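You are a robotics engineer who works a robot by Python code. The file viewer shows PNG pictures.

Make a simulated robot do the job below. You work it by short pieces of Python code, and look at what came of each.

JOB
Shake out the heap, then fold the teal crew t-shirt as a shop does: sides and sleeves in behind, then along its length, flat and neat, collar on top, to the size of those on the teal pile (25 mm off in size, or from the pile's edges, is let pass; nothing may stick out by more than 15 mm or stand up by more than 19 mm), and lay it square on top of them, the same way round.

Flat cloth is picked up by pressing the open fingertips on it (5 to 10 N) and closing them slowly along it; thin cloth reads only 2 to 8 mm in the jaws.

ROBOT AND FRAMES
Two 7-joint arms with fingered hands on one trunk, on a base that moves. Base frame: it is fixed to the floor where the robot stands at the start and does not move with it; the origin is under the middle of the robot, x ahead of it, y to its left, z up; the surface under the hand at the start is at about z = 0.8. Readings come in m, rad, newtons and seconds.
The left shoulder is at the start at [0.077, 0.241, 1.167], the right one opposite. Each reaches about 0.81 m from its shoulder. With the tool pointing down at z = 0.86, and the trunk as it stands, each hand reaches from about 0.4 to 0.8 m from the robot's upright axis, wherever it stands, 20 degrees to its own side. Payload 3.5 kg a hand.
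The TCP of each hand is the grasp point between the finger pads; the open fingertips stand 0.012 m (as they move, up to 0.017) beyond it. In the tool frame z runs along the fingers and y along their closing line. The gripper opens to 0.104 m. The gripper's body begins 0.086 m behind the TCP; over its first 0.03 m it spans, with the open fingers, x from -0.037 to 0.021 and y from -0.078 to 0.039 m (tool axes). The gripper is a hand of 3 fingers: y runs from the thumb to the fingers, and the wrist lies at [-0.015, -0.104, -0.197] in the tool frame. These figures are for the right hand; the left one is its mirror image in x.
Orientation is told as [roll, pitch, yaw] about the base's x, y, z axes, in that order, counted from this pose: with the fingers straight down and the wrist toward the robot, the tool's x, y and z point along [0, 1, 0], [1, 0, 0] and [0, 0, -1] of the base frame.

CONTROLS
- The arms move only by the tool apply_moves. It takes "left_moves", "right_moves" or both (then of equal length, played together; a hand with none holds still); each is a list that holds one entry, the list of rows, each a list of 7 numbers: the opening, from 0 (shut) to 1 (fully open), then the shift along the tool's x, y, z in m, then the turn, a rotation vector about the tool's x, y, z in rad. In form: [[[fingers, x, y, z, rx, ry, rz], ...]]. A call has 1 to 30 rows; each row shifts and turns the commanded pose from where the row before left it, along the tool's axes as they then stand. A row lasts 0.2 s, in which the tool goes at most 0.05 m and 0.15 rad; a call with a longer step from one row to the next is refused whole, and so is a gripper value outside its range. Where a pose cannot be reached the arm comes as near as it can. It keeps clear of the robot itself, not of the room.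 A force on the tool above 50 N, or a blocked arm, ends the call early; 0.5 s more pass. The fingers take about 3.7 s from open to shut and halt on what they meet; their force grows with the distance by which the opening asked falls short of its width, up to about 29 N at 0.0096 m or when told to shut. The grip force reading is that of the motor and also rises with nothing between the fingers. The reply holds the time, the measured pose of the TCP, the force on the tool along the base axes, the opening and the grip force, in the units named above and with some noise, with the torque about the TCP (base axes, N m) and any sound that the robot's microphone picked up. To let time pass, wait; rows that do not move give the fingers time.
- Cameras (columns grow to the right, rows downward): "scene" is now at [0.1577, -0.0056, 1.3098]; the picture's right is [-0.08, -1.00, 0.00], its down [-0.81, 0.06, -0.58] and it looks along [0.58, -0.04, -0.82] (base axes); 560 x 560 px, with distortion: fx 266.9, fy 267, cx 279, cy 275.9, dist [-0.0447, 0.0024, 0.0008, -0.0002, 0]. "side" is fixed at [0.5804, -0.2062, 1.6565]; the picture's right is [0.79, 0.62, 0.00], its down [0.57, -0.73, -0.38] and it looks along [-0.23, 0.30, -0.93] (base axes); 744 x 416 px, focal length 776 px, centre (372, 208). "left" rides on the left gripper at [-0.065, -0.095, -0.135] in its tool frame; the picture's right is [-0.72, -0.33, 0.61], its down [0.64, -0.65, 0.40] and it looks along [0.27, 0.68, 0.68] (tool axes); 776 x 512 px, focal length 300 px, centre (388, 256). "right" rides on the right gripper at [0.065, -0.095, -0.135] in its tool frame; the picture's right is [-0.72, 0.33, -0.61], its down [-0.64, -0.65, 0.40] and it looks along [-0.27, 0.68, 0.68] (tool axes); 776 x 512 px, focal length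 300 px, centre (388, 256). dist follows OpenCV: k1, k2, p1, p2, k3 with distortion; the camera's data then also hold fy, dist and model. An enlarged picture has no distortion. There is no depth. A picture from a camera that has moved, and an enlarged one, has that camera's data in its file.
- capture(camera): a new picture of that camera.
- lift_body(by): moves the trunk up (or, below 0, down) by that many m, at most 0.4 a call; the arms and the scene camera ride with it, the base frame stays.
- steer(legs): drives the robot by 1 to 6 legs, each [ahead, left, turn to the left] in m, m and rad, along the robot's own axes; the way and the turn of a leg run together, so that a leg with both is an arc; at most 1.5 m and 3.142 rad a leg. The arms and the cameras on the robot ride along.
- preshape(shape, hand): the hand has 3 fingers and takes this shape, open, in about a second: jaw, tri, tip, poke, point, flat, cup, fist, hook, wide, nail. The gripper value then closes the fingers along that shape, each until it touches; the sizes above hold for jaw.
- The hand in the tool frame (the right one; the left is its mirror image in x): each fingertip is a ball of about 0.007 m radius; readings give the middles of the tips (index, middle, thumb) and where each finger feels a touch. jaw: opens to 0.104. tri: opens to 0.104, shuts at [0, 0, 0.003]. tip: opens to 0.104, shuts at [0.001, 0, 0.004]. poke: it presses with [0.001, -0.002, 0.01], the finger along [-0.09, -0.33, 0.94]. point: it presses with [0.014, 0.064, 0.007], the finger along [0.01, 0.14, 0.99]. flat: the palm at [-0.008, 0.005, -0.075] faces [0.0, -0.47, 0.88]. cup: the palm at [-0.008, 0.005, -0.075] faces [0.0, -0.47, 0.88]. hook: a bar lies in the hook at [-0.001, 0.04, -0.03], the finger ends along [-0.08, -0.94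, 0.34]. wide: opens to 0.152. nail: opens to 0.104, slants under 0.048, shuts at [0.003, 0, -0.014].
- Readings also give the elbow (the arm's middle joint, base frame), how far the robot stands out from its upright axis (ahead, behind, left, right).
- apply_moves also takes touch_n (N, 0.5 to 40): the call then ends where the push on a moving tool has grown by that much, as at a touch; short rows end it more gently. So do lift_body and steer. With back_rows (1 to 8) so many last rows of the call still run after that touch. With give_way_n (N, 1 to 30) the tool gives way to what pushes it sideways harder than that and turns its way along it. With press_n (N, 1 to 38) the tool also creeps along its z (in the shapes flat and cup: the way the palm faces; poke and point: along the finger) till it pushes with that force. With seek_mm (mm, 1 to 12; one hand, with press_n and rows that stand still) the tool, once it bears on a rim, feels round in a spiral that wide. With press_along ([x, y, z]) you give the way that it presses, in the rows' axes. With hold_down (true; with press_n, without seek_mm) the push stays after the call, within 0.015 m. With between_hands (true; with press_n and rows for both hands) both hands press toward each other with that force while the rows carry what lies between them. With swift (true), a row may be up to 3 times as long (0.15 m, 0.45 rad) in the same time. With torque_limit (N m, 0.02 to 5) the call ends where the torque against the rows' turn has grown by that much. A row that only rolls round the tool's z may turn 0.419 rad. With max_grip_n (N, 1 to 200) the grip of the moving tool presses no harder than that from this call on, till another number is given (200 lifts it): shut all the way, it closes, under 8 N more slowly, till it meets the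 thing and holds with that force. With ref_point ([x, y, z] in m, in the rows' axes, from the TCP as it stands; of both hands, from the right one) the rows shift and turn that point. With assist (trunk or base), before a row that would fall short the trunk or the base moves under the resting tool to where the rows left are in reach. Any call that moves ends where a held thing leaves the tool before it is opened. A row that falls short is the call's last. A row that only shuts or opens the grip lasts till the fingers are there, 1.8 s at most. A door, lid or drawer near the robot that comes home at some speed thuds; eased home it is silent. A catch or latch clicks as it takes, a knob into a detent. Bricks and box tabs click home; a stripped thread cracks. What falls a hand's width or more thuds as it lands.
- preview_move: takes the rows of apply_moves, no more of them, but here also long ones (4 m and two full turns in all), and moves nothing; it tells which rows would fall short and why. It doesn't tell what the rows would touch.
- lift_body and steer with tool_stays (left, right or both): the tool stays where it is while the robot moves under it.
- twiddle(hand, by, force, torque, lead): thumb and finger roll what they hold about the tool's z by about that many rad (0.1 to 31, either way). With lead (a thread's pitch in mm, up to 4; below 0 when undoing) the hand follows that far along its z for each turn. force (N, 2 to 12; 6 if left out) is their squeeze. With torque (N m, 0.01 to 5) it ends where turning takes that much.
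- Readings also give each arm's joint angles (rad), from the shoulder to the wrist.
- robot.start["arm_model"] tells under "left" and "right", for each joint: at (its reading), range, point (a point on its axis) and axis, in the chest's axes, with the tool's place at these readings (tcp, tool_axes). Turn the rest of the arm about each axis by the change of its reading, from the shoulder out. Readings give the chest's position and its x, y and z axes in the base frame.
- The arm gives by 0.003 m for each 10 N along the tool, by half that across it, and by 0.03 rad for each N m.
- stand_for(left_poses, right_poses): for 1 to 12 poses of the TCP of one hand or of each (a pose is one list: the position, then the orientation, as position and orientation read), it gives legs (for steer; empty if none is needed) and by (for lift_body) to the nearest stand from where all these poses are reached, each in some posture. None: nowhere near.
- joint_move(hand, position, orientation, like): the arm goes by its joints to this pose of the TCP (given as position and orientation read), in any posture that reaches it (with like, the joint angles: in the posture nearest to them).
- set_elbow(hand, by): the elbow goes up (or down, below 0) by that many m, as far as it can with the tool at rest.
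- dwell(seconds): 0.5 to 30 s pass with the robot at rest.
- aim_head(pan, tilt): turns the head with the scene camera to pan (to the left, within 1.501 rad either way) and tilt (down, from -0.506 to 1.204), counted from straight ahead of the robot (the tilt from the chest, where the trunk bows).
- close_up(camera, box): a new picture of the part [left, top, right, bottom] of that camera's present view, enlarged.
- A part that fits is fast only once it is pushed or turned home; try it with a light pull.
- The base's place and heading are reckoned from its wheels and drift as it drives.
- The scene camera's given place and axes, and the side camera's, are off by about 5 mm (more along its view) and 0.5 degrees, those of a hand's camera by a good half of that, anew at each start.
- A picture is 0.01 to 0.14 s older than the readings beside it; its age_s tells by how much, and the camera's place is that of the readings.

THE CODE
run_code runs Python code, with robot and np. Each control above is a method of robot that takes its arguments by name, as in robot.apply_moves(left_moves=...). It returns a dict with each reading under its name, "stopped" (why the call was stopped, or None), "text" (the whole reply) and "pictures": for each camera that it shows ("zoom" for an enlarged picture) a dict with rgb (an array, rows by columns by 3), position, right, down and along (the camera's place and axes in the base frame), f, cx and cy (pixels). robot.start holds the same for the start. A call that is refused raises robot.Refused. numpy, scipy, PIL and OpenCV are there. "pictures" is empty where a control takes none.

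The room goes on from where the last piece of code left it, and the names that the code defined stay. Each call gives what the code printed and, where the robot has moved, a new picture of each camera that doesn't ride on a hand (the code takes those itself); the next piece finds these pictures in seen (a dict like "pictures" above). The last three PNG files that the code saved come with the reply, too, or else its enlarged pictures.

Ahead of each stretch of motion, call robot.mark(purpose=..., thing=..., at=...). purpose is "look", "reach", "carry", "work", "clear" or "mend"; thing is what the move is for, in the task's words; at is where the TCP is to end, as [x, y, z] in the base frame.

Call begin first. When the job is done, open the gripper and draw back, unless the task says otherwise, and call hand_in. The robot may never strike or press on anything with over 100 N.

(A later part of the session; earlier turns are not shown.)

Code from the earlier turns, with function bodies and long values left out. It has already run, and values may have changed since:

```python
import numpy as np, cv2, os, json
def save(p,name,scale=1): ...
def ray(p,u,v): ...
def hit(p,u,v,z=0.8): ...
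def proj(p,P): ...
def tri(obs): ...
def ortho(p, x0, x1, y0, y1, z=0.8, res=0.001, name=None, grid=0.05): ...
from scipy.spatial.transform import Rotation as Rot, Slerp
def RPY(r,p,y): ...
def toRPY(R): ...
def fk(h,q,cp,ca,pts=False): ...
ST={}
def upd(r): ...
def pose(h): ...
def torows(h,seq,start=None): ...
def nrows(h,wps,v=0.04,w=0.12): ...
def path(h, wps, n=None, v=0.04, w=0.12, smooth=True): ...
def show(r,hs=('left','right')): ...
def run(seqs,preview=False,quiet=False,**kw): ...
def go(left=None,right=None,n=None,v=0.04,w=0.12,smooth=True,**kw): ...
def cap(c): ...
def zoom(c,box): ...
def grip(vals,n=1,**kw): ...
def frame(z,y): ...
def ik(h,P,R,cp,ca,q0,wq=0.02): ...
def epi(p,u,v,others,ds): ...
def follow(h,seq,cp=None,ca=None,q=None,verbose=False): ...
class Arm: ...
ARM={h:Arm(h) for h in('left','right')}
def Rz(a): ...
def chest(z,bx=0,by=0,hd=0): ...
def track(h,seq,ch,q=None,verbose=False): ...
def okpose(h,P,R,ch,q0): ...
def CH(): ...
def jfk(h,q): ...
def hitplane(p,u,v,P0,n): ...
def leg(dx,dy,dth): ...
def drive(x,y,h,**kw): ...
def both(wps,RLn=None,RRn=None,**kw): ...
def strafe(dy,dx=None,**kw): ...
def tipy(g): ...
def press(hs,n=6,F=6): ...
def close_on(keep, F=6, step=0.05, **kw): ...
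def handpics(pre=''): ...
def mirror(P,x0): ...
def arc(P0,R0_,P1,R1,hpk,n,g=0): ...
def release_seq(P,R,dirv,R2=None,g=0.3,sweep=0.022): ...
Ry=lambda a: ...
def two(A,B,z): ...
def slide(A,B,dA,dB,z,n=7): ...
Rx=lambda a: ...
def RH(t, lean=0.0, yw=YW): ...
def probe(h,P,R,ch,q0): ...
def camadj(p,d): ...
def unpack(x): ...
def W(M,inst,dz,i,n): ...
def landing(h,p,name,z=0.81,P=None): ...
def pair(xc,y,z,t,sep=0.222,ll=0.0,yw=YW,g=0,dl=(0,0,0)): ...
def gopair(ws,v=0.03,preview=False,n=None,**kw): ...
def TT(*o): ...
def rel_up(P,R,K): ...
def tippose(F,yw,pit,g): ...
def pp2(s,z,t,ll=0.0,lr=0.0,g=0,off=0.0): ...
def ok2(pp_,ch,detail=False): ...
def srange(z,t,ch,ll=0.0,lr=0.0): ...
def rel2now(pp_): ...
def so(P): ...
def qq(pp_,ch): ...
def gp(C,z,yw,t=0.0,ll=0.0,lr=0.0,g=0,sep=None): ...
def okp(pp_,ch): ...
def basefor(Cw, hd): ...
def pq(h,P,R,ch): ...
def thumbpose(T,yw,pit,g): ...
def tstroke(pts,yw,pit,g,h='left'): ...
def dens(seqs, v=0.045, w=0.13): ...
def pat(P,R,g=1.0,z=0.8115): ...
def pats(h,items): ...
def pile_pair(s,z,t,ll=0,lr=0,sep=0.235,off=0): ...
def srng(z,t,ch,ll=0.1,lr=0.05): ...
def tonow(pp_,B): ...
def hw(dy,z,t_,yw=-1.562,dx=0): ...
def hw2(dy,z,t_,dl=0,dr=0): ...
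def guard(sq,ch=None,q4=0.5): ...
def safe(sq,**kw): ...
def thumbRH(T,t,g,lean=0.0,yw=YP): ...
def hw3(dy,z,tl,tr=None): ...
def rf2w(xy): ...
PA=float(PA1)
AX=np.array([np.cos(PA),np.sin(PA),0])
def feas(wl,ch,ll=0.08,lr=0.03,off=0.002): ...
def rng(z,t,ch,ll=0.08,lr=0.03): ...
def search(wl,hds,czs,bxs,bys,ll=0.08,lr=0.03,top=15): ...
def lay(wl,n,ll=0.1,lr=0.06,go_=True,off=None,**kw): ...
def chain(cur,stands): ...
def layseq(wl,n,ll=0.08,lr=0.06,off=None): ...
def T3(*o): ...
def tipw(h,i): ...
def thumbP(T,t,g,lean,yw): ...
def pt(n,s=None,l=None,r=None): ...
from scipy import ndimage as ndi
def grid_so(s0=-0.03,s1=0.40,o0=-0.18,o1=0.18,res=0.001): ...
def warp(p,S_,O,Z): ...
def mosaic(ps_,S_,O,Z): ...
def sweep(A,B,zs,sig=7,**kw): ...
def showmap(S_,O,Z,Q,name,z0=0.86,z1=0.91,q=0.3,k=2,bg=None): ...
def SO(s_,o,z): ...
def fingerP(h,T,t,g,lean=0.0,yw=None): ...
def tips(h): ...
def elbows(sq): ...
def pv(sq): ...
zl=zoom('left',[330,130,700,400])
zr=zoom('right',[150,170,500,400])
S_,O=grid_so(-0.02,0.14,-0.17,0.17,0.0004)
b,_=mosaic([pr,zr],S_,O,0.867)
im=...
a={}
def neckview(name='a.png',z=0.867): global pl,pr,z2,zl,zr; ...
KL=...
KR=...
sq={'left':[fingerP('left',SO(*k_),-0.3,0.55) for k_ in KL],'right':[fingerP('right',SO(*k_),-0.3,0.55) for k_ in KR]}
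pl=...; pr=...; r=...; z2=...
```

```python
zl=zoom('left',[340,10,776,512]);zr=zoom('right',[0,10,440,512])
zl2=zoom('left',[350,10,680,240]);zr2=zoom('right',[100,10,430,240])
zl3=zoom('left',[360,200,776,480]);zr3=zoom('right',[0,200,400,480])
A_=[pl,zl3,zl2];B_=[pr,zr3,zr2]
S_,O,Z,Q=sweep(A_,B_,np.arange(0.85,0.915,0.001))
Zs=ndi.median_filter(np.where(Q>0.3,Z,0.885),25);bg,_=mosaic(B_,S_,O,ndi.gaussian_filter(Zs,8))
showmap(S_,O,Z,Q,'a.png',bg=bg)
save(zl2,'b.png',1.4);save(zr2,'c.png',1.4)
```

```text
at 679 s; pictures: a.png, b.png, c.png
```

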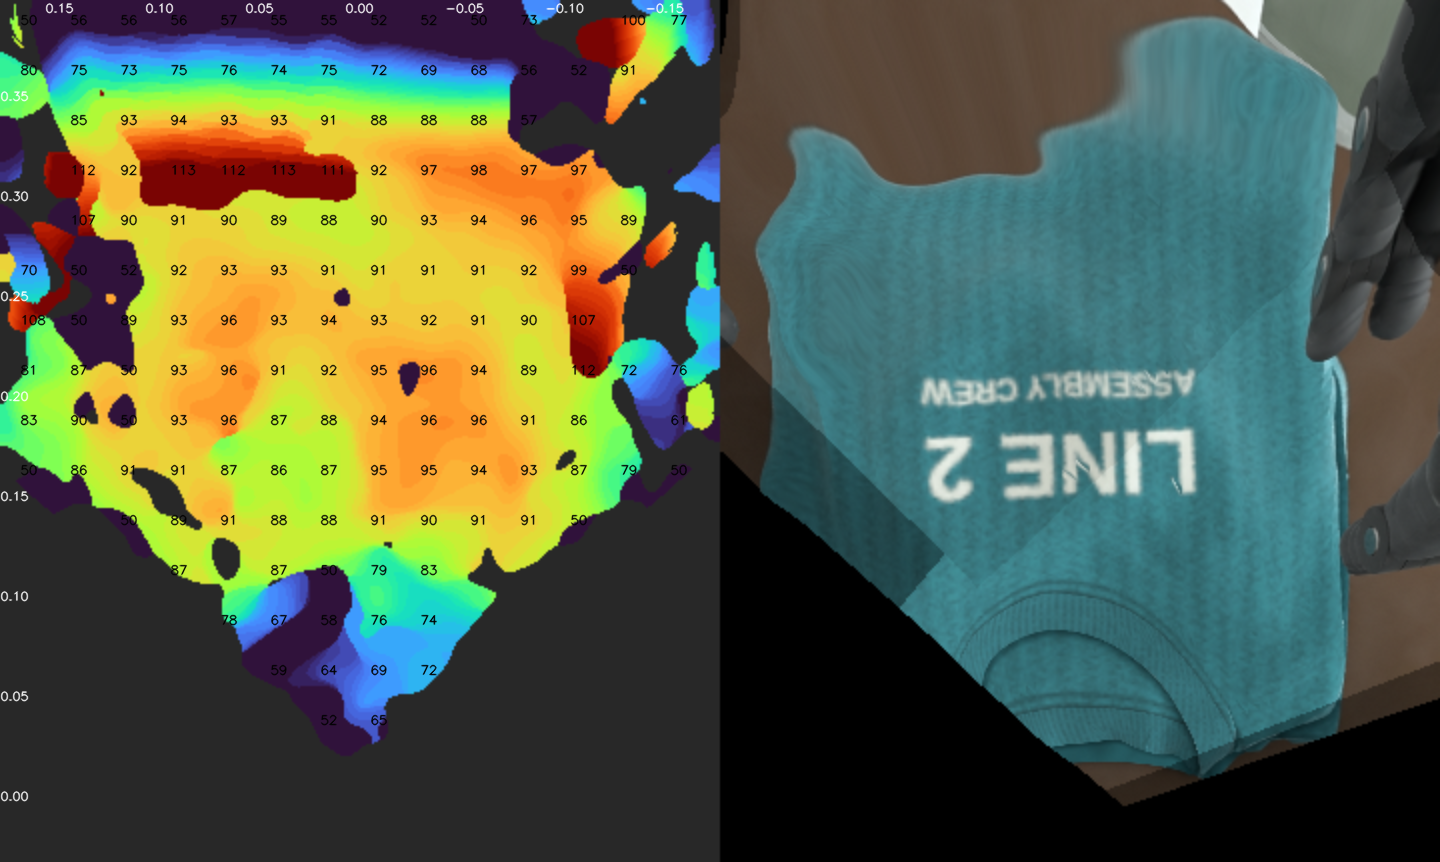

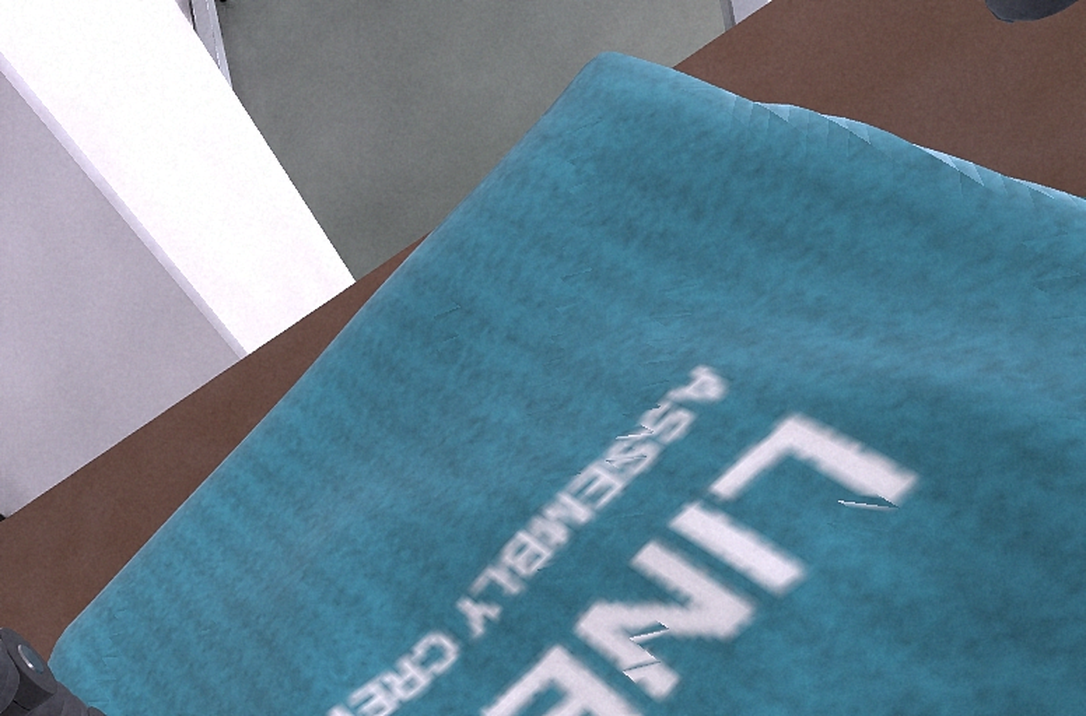

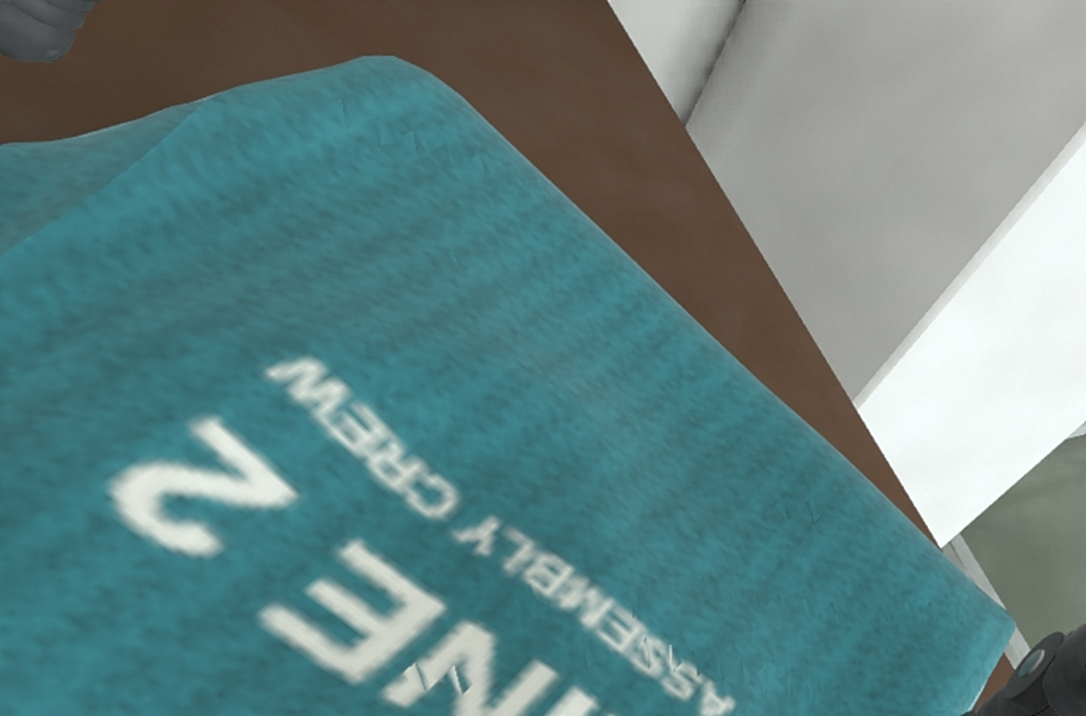

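```python
def patP(h,s_,o,z,t=0.0,ln=0.0,g=1.0,yw=None): return fingerP(h,SO(s_,o,z),t,g,ln,yw)
x0,y0,h0=ST['robot x, y, heading']
for B in((x0,y0,h0),(-0.07,-0.42,-0.8),(-0.075,-0.46,-0.75),(-0.08,-0.5,-0.7)):
    ch=chest(1.10,*B);print(B)
    for h,os_ in(('left',(0.125,0.085)),('right',(-0.115,-0.075,0.0,0.045,0.085,0.125))):
        o_=[]
        for o in os_:
            for s_ in(0.32,0.26):
                P,R,g=patP(h,s_,o,0.875,0,0.08 if h=='left' else 0);q,e,w,m=probe(h,P,R,ch,ST[h+'_joint angles']);o_.append((o,s_,round(float(e),3),float(q[3].round(2)),round(float(m),2)))
        print(' ',h,o_)
```

```text
(-0.0636, -0.326, -0.865)
  left [(0.125, 0.32, 0.049, 0.33, 0.29), (0.125, 0.26, 0.0, 0.51, 0.47), (0.085, 0.32, 0.031, 0.25, 0.21), (0.085, 0.26, 0.0, 0.71, 0.65)]
  right [(-0.115, 0.32, 0.001, 0.2, 0.12), (-0.115, 0.26, 0.0, 0.95, 0.39), (-0.075, 0.32, 0.023, 0.2, 0.07), (-0.075, 0.26, 0.0, 0.59, 0.18), (0.0, 0.32, 0.067, 0.29, 0.05), (0.0, 0.26, 0.041, 0.44, 0.05), (0.045, 0.32, 0.096, 0.35, 0.05), (0.045, 0.26, 0.072, 0.49, 0.05), (0.085, 0.32, 0.123, 0.4, 0.05), (0.085, 0.26, 0.101, 0.53, 0.05), (0.125, 0.32, 0.151, 0.43, 0.05), (0.125, 0.26, 0.13, 0.56, 0.05)]
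(-0.07, -0.42, -0.8)
  left [(0.125, 0.32, 0.0, 0.36, 0.33), (0.125, 0.26, 0.0, 1.08, 0.94), (0.085, 0.32, 0.0, 0.68, 0.64), (0.085, 0.26, 0.0, 1.21, 0.93)]
  right [(-0.115, 0.32, 0.0, 1.01, 0.4), (-0.115, 0.26, 0.0, 1.27, 0.42), (-0.075, 0.32, 0.0, 0.65, 0.19), (-0.075, 0.26, 0.0, 1.01, 0.27), (0.0, 0.32, 0.041, 0.46, 0.05), (0.0, 0.26, 0.025, 0.64, 0.05), (0.045, 0.32, 0.073, 0.5, 0.05), (0.045, 0.26, 0.059, 0.66, 0.05), (0.085, 0.32, 0.102, 0.53, 0.05), (0.085, 0.26, 0.089, 0.68, 0.05), (0.125, 0.32, 0.132, 0.55, 0.05), (0.125, 0.26, 0.121, 0.66, 0.05)]
(-0.075, -0.46, -0.75)
  left [(0.125, 0.32, 0.0, 0.65, 0.61), (0.125, 0.26, 0.0, 1.17, 0.98), (0.085, 0.32, 0.0, 0.86, 0.72), (0.085, 0.26, 0.0, 1.3, 0.98)]
  right [(-0.115, 0.32, 0.0, 1.16, 0.44), (-0.115, 0.26, 0.0, 1.37, 0.43), (-0.075, 0.32, 0.0, 0.87, 0.27), (-0.075, 0.26, 0.0, 1.13, 0.29), (0.0, 0.32, 0.03, 0.5, 0.05), (0.0, 0.26, 0.019, 0.69, 0.05), (0.045, 0.32, 0.063, 0.53, 0.05), (0.045, 0.26, 0.053, 0.7, 0.05), (0.085, 0.32, 0.093, 0.56, 0.05), (0.085, 0.26, 0.083, 0.71, 0.05), (0.125, 0.32, 0.123, 0.57, 0.05), (0.125, 0.26, 0.116, 0.69, 0.05)]
(-0.08, -0.5, -0.7)
  left [(0.125, 0.32, 0.0, 0.8, 0.75), (0.125, 0.26, 0.0, 1.24, 1.0), (0.085, 0.32, 0.0, 0.98, 0.78), (0.085, 0.26, 0.0, 1.37, 0.98)]
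  right [(-0.115, 0.32, 0.0, 1.28, 0.46), (-0.115, 0.26, 0.0, 1.44, 0.42), (-0.075, 0.32, 0.0, 1.01, 0.3), (-0.075, 0.26, 0.0, 1.2, 0.28), (0.0, 0.32, 0.023, 0.55, 0.05), (0.0, 0.26, 0.016, 0.75, 0.05), (0.045, 0.32, 0.056, 0.57, 0.05), (0.045, 0.26, 0.05, 0.75, 0.05), (0.085, 0.32, 0.086, 0.59, 0.05), (0.085, 0.26, 0.08, 0.74, 0.05), (0.125, 0.32, 0.116, 0.6, 0.05), (0.125, 0.26, 0.113, 0.71, 0.05)]
at 679 s; pictures: none, as the robot has not moved
```

```python
YF=PA+np.pi/2
def pats_seq(spots,zlo=0.874,zhi=0.912,yw=None,g=1.0,t=0.0):
    yw=YF if yw is None else yw;R=RH(t,0,yw);out=[]
    for s_,o in spots:
        for z in (zhi,0.895,0.882,zlo,zlo,zlo,0.89,zhi-0.003): out.append((SO(s_,o,z+0.0035),R,g))
    return out
spots=[(0.322,-0.052),(0.321,-0.012),(0.320,0.028),(0.318,0.066),(0.24,0.06),(0.21,0.0),(0.16,0.0)]
for B in((-0.10,-0.62,-0.45),(-0.09,-0.6,-0.5),(-0.09,-0.62,-0.55),(-0.09,-0.66,-0.6),(-0.09,-0.56,-0.4)):
    ch=chest(1.10,*B);c,C=ch;q=np.array(ST['right_joint angles']);o_=[]
    P0,R0_,_=[(Rz(B[2]-h0)@(P-np.array([x0,y0,0]))+np.array([B[0],B[1],0]),Rz(B[2]-h0)@R,0) for P,R in (pose('right'),)][0]
    sq=pats_seq(spots);sl=Slerp([0,1],Rot.from_matrix([R0_,sq[0][1]]))
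    pre=[(P0+(sq[0][0]-P0)*u,sl(u).as_matrix(),1) for u in np.linspace(0,1,12)]
    we=0;mq=9;mm=9;ez=9
    for P,R,g in pre+sq:
        q,e,ps_=ARM['right'].ik(C.T@(P-c),C.T@R,q);we=max(we,e);mq=min(mq,q[3]);mm=min(mm,np.minimum(q-ARM['right'].lo,ARM['right'].hi-q).min());ez=min(ez,(c+C@ps_[3])[2])
    PLn=Rz(B[2]-h0)@(pose('left')[0]-np.array([x0,y0,0]))+np.array([B[0],B[1],0])
    print(B,round(we,4),round(mq,2),round(mm,2),round(ez,2),q.round(2),'left at',so(PLn),'right at',so(P0))
```

```text
(-0.1, -0.62, -0.45) 0.0463 0.89 0.05 1.1 [ 1.98  0.14 -1.75  1.42 -1.74  0.88 -2.53] left at (0.17, 0.1764, 0.9753) right at (0.2537, -0.0147, 0.9762)
(-0.09, -0.6, -0.5) 0.0533 0.9 0.05 1.1 [ 1.98  0.13 -1.74  1.41 -1.71  0.87 -2.59] left at (0.1863, 0.1736, 0.9753) right at (0.2604, -0.0214, 0.9762)
(-0.09, -0.62, -0.55) 0.0556 0.83 0.05 1.1 [ 1.96  0.   -1.72  1.32 -1.71  0.88 -2.6 ] left at (0.236, 0.1465, 0.9753) right at (0.3003, -0.052, 0.9762)
(-0.09, -0.66, -0.6) 0.0549 0.72 0.05 1.1 [ 1.94 -0.17 -1.69  1.21 -1.73  0.91 -2.59] left at (0.3036, 0.1112, 0.9753) right at (0.3578, -0.0902, 0.9762)
(-0.09, -0.56, -0.4) 0.0518 1.03 0.05 1.11 [ 1.99  0.38 -1.76  1.56 -1.73  0.87 -2.59] left at (0.0839, 0.223, 0.9753) right at (0.1771, 0.0364, 0.9762)
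at 679 s; pictures: none, as the robot has not moved
```

```python
def okpose(h,P,R,ch,q0=None):
    c,C=ch;A=ARM[h];q=np.array(ST[h+'_joint angles'] if q0 is None else q0)
    for _ in range(3): q,e,ps_=A.ik(C.T@(P-c),C.T@R,q)
    return e<0.002 and q[3]>0.7 and np.minimum(q-A.lo,A.hi-q).min()>0.12 and (c+C@ps_[3])[2]>0.95
for B in((-0.08,-0.5,-0.7),(-0.085,-0.56,-0.65),(-0.085,-0.62,-0.6),(-0.09,-0.6,-0.45)):
    ch=chest(1.10,*B);print(B)
    for h in('left','right'):
        for dy in(-1.57,-1.0,-0.6,-0.3,0,0.3,0.6,1.0,1.57):
            ok=[o for o in(0.12,0.08,0.04,0.0,-0.04,-0.08,-0.12) if okpose(h,*patP(h,0.322,o,0.875,0,0,1.0,PA+dy)[:2],ch)]
            if ok: print('  ',h,dy,ok)
```

```text
(-0.08, -0.5, -0.7)
   left -0.6 [-0.08, -0.12]
   left -0.3 [0.04, 0.0, -0.04, -0.08, -0.12]
   left 0 [0.12, 0.08, 0.04, 0.0, -0.04, -0.08, -0.12]
   left 0.3 [0.12, 0.08, 0.04, 0.0, -0.04, -0.08, -0.12]
   left 0.6 [0.12, 0.08, 0.04, 0.0, -0.04, -0.08, -0.12]
   left 1.0 [0.08, 0.04, 0.0, -0.04, -0.08]
   right -0.3 [-0.12]
   right 0 [-0.08, -0.12]
   right 0.3 [-0.04, -0.08, -0.12]
   right 0.6 [0.0, -0.04, -0.08, -0.12]
   right 1.0 [0.0, -0.04, -0.08, -0.12]
(-0.085, -0.56, -0.65)
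   left -0.6 [0.0, -0.04, -0.08, -0.12]
   left -0.3 [0.08, 0.04, 0.0, -0.04, -0.08, -0.12]
   left 0 [0.12, 0.08, 0.04, 0.0, -0.04, -0.08, -0.12]
   left 0.3 [0.12, 0.08, 0.04, 0.0, -0.04, -0.08, -0.12]
   left 0.6 [0.12, 0.08, 0.04, 0.0, -0.04, -0.08, -0.12]
   left 1.0 [0.12, 0.08, 0.04, 0.0, -0.04, -0.08, -0.12]
   right -0.3 [-0.12]
   right 0 [-0.08, -0.12]
   right 0.3 [0.0, -0.04, -0.08, -0.12]
   right 0.6 [0.04, 0.0, -0.04, -0.08, -0.12]
   right 1.0 [0.04, 0.0, -0.04, -0.08, -0.12]
(-0.085, -0.62, -0.6)
   left -1.0 [-0.08, -0.12]
   left -0.6 [0.04, 0.0, -0.04, -0.08, -0.12]
   left -0.3 [0.12, 0.08, 0.04, 0.0, -0.04, -0.08, -0.12]
   left 0 [0.12, 0.08, 0.04, 0.0, -0.04, -0.08, -0.12]
   left 0.3 [0.12, 0.08, 0.04, 0.0, -0.04, -0.08, -0.12]
   left 0.6 [0.12, 0.08, 0.04, 0.0, -0.04, -0.08, -0.12]
   left 1.0 [0.12, 0.08, 0.04, 0.0, -0.04, -0.08, -0.12]
   left 1.57 [0.04, 0.0, -0.04]
   right -0.3 [-0.12]
   right 0 [-0.08, -0.12]
   right 0.3 [0.0, -0.04, -0.08, -0.12]
   right 0.6 [0.04, 0.0, -0.04, -0.08, -0.12]
   right 1.0 [0.08, 0.04, 0.0, -0.04, -0.08, -0.12]
(-0.09, -0.6, -0.45)
   left -0.6 [-0.08, -0.12]
   left -0.3 [0.04, 0.0, -0.04, -0.08, -0.12]
   left 0 [0.08, 0.04, 0.0, -0.04, -0.08, -0.12]
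   left 0.3 [0.12, 0.08, 0.04, 0.0, -0.04, -0.08, -0.12]
   left 0.6 [0.12, 0.08, 0.04, 0.0, -0.04, -0.08, -0.12]
   left 1.0 [0.12, 0.08, 0.04, 0.0, -0.04, -0.08]
   right -0.6 [-0.12]
   right -0.3 [-0.04, -0.08, -0.12]
   right 0 [0.0, -0.04, -0.08, -0.12]
   right 0.3 [0.04, 0.0, -0.04, -0.08, -0.12]
   right 0.6 [0.08, 0.04, 0.0, -0.04, -0.08, -0.12]
   right 1.0 [0.08, 0.04, 0.0, -0.04, -0.08, -0.12]
at 679 s; pictures: none, as the robot has not moved
```

```python
def LM(l,r): return TT((pl,1.3,*l),(pr,1.3,*r))
lm0=[LM((824,215),(374,371)),LM((597,349),(206,186)),LM((572,329),(231,165)),LM((735,166),(421,312))]
for P,e in lm0:print(so(P),e)
S,L_,R_=(z2,1.9),(zl2,1.4),(zr2,1.4)
pt('fold R',(919,259),(606,52),(1013,625));pt('fold L',(442,184),(52,660),(385,56))
B=(-0.085,-0.555,-0.65)
robot.mark(purpose='reach',thing='fold of the teal t-shirt',at=[float(v) for v in SO(0.26,0.12,0.975)])
r=drive(*B)
pl=cap('left');pr=cap('right');save(pl,'b.png',1.3);save(pr,'c.png',1.3)
z2=zoom('scene',[110,170,340,400]);save(z2,'a.png',1.9)
print(so(pose('left')[0]),so(pose('right')[0]))
```

```text
(0.1568, -0.0573, 0.8894) [0.0004 0.0004]
(0.1811, 0.0771, 0.8934) [0.0001 0.0001]
(0.2056, 0.0827, 0.8917) [0.0016 0.0016]
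(0.2153, -0.0573, 0.891) [0.0025 0.0025]
fold R                 (0.3359, -0.1241, 0.8925) [0.0005 0.0009 0.0013]
fold L                 (0.3228, 0.1438, 0.8908) [0.004  0.0025 0.0052]
t 681.4 stopped: None
left [0.6007, -0.8313, 0.9747] [0.035, 0.052, -1.037] F [-0.2, 0.2, 0.3] w 0.0573 gf 0.0 q [1.845, 0.506, -1.347, 1.066, 1.349, -1.227, 0.178]
right [0.4214, -0.9385, 0.9756] [0.0, 0.052, -1.026] F [-0.2, 0.2, -1.1] w 0.0573 gf 0.0 q [2.007, 0.009, -1.609, 1.143, -1.958, 1.574, -1.66]
  > stops so far: 2
base [-0.0831, -0.5532, -0.663] [0.78, 0.24, 0.43, 0.29]
(0.24, 0.1205, 0.9747) (0.2816, -0.0842, 0.9756)
at 681 s; pictures: scene, side, b.png, c.png, a.png
```

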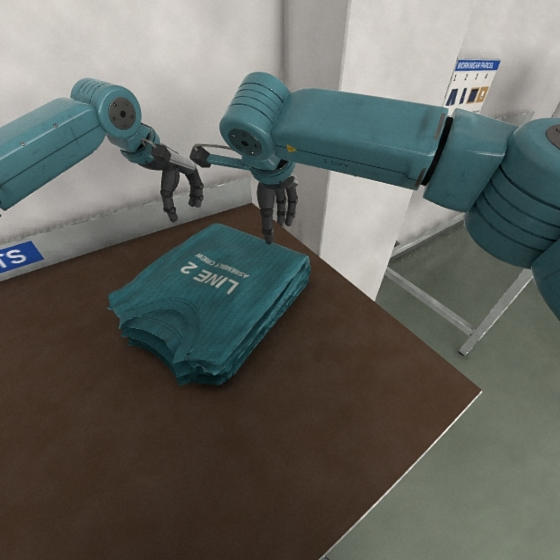

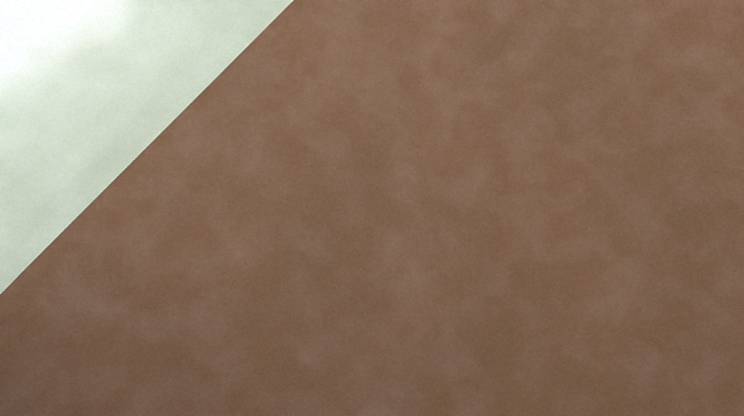

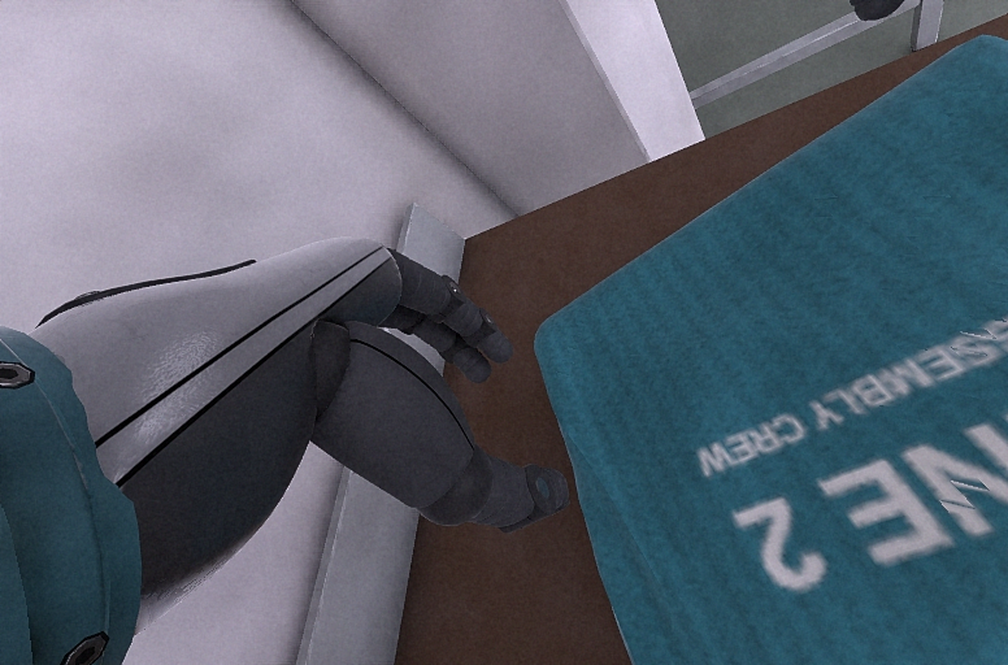

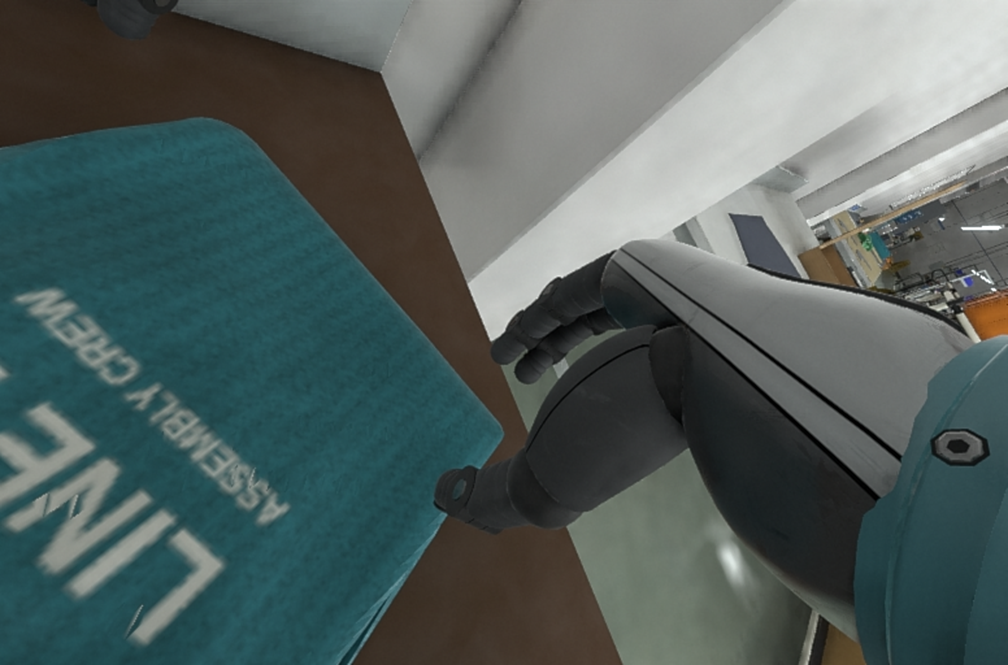

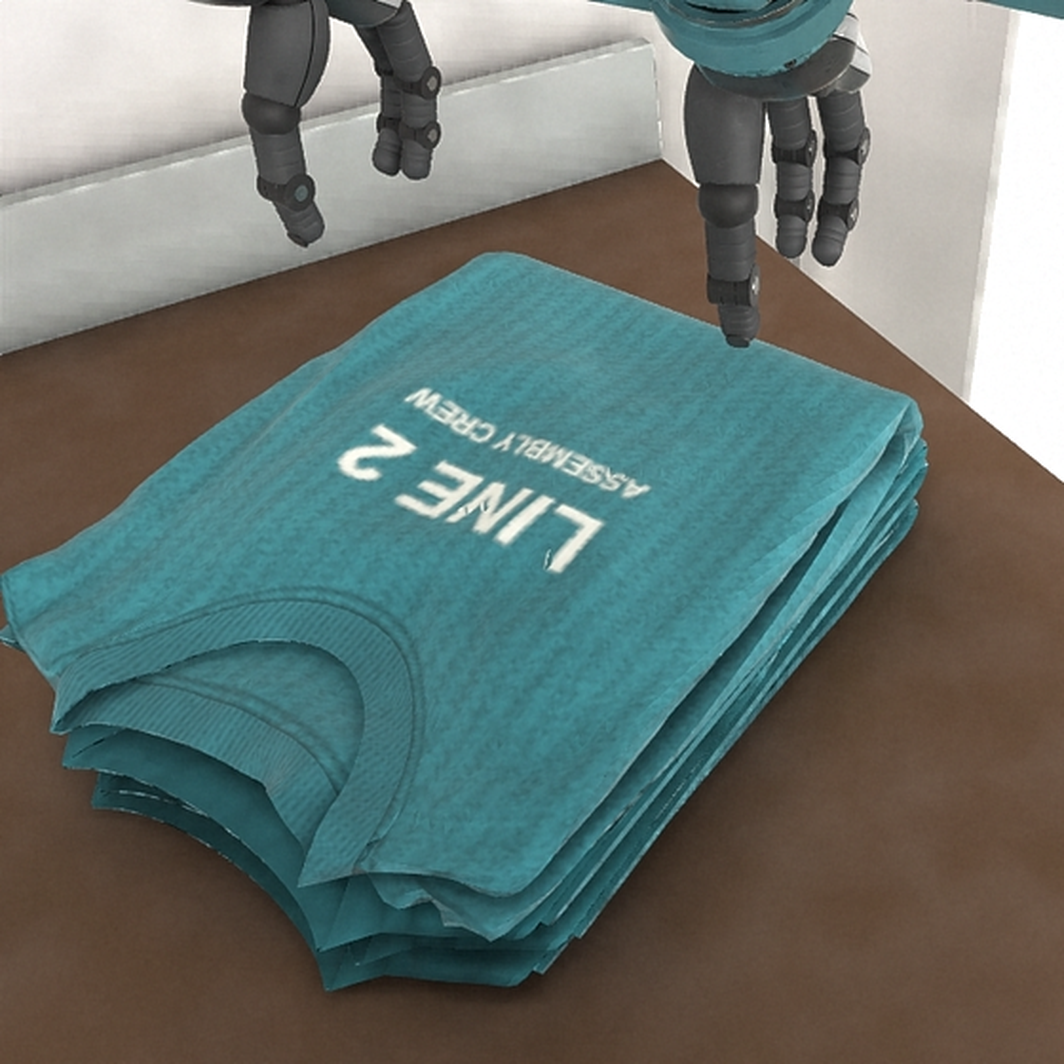

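```python
S,L_,R_=(z2,1.9),(pl,1.3),(pr,1.3)
pt('W',(404,403),(698,448),(16,298));pt('2 end',(370,428),(734,513),None);pt('L top',(556,572),None,(143,644));pt('A',(650,491),None,(289,510))
pt('N mark',(476,512),(965,492),(60,503))
pt('pile neck L',(62,766),None,None) if False else None
print('pile necks',so(hit(z2,62/1.9,766/1.9,0.8412)),so(hit(z2,315/1.9,950/1.9,0.8415)))
print('bottom necks',so(hit(z2,91/1.9,807/1.9,0.80)),so(hit(z2,327/1.9,991/1.9,0.7985)))
pt('fold R',(915,404),(985,36),(503,432));pt('fold L',(490,252),(537,335),(215,119))
zl2=zoom('left',[390,10,776,400]);zr2=zoom('right',[0,70,400,480])
A_=[pl,zl2];B_=[pr,zr2]
S_,O,Z,Q=sweep(A_,B_,np.arange(0.865,0.91,0.001))
Zs=ndi.median_filter(np.where(Q>0.3,Z,0.885),25);bg,_=mosaic(B_,S_,O,0.89)
showmap(S_,O,Z,Q,'a.png',bg=bg)
z3=zoom('scene',[270,235,330,295]);save(z3,'b.png',1.6)
```

```text
W                      (0.2054, 0.0742, 0.8929) [0.0035 0.0085 0.0052]
2 end                  (0.1814, 0.0733, 0.8918) [0.0017 0.0017]
L top                  (0.1555, -0.0605, 0.8931) [0.0002 0.0002]
A                      (0.2153, -0.0625, 0.8923) [0.0008 0.0008]
N mark                 (0.1675, -0.0021, 0.8873) [0.0011 0.0003 0.0013]
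pile necks (-0.0013, 0.0749, 0.8412) (0.0008, -0.072, 0.8415)
bottom necks (0.0006, 0.0849, 0.8) (0.0002, -0.0627, 0.7985)
fold R                 (0.3365, -0.1301, 0.8886) [0.001  0.0017 0.002 ]
fold L                 (0.3288, 0.1396, 0.8884) [0.0017 0.0015 0.0026]
at 681 s; pictures: a.png, b.png
```

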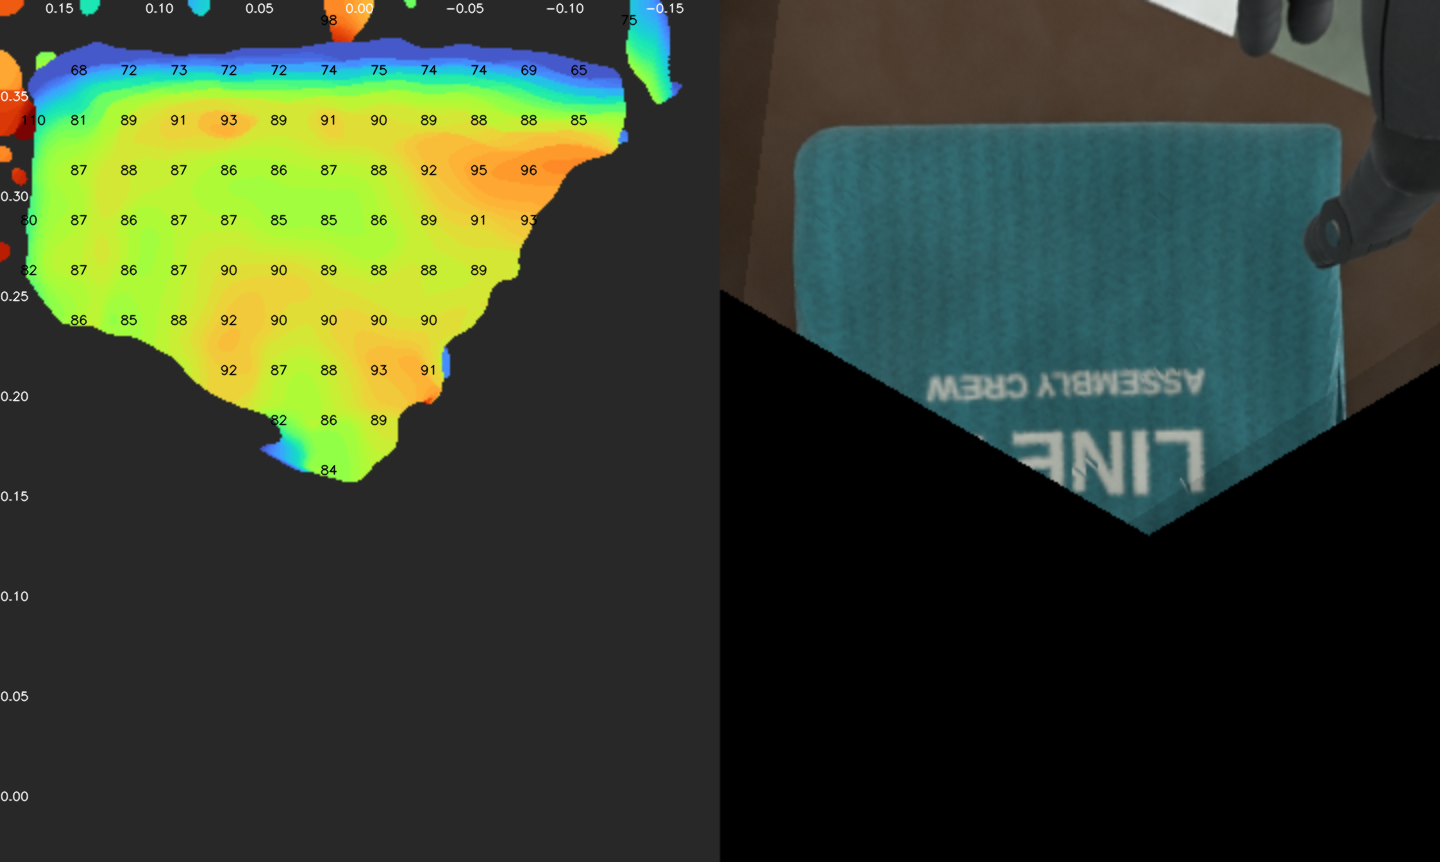

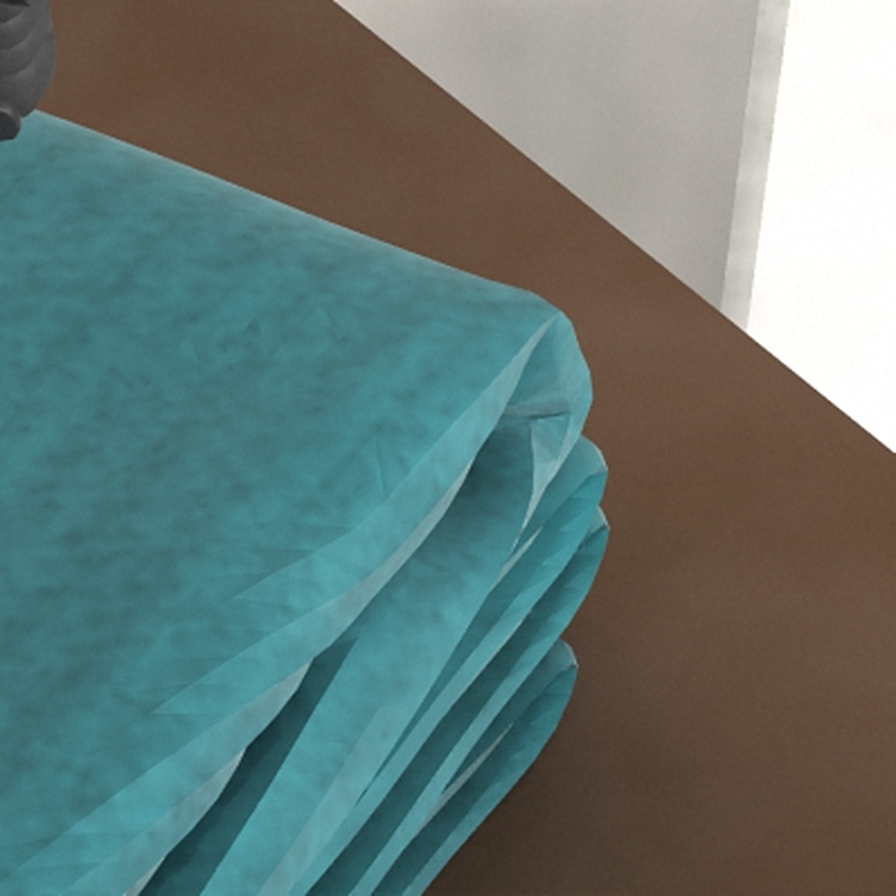

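```python
YR=PA+0.45
def pp(h,s_,o,z,g=1.0): return patP(h,s_,o,z,0,0,g,PA if h=='left' else YR)
sq={'left':path('left',[pp('left',0.315,0.113,0.93),pp('left',0.32,0.113,0.905),pp('left',0.32,0.113,0.882)],11,0.02,0.1),
    'right':path('right',[pp('right',0.32,-0.03,0.93),pp('right',0.322,-0.022,0.905),pp('right',0.322,-0.022,0.882)],11,0.02,0.1)}
if pv(sq):
    robot.mark(purpose='work',thing='pat the fold of the teal t-shirt flat',at=[float(v) for v in sq['left'][-1][0]])
    r=run(sq);r=press(['left','right'],5,8);print(tips('left'),tips('right'))
    pl=cap('left');pr=cap('right');save(pl,'b.png',1.3);save(pr,'c.png',1.3)
    z2=zoom('scene',[110,170,340,400]);save(z2,'a.png',1.9)
```

```text
left rows 11 err 0.0 min q4 0.97 margin 0.81
right rows 11 err 0.0002 min q4 1.14 margin 0.35
left lowest elbow 1.061
right lowest elbow 1.123
every row is in reach
t 684.1 stopped: None
left [0.5984, -0.8545, 0.8858] [0.0, 0.002, -1.229] F [-0.3, 0.2, 1.1] w 0.0955 gf 0.0 q [1.649, 0.468, -1.293, 0.972, 1.407, -1.026, -0.106]
right [0.4532, -0.913, 0.8862] [0.004, 0.0, -0.784] F [-0.6, 0.2, 0.6] w 0.0977 gf 0.0 q [1.815, -0.035, -1.646, 1.138, -2.159, 1.351, -1.754]
  > left joints allow a turn about the tool's z of: [0.349, -1.571]
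  > right joints allow a turn about the tool's z of: [0.524, -0.873]
  > stops so far: 2
t 685.6 stopped: None
left [0.5979, -0.8546, 0.8791] [0.002, -0.005, -1.227] F [-0.6, 0.5, 5.4] w 0.094 gf 0.0 q [1.634, 0.471, -1.292, 0.977, 1.398, -1.007, -0.105]
right [0.4531, -0.9124, 0.8757] [0.003, 0.0, -0.785] F [-0.1, 0.3, 3.8] w 0.0958 gf 0.1 q [1.796, -0.038, -1.658, 1.129, -2.169, 1.335, -1.747]
  > left_mean force: [-0.33, 0.4, 3.22]
  > right_mean force: [0.26, 0.41, 2.24]
  > left joints allow a turn about the tool's z of: [0.349, -1.571]
  > right joints allow a turn about the tool's z of: [0.524, -0.873]
  > stops so far: 2
[(0.3194, 0.1046, 0.877), (0.3201, 0.1215, 0.8757), (0.2022, 0.1097, 0.8778)] [(0.3188, -0.0141, 0.8728), (0.3263, -0.0302, 0.8715), (0.2139, -0.0715, 0.8739)]
at 687 s; pictures: scene, side, b.png, c.png, a.png
```

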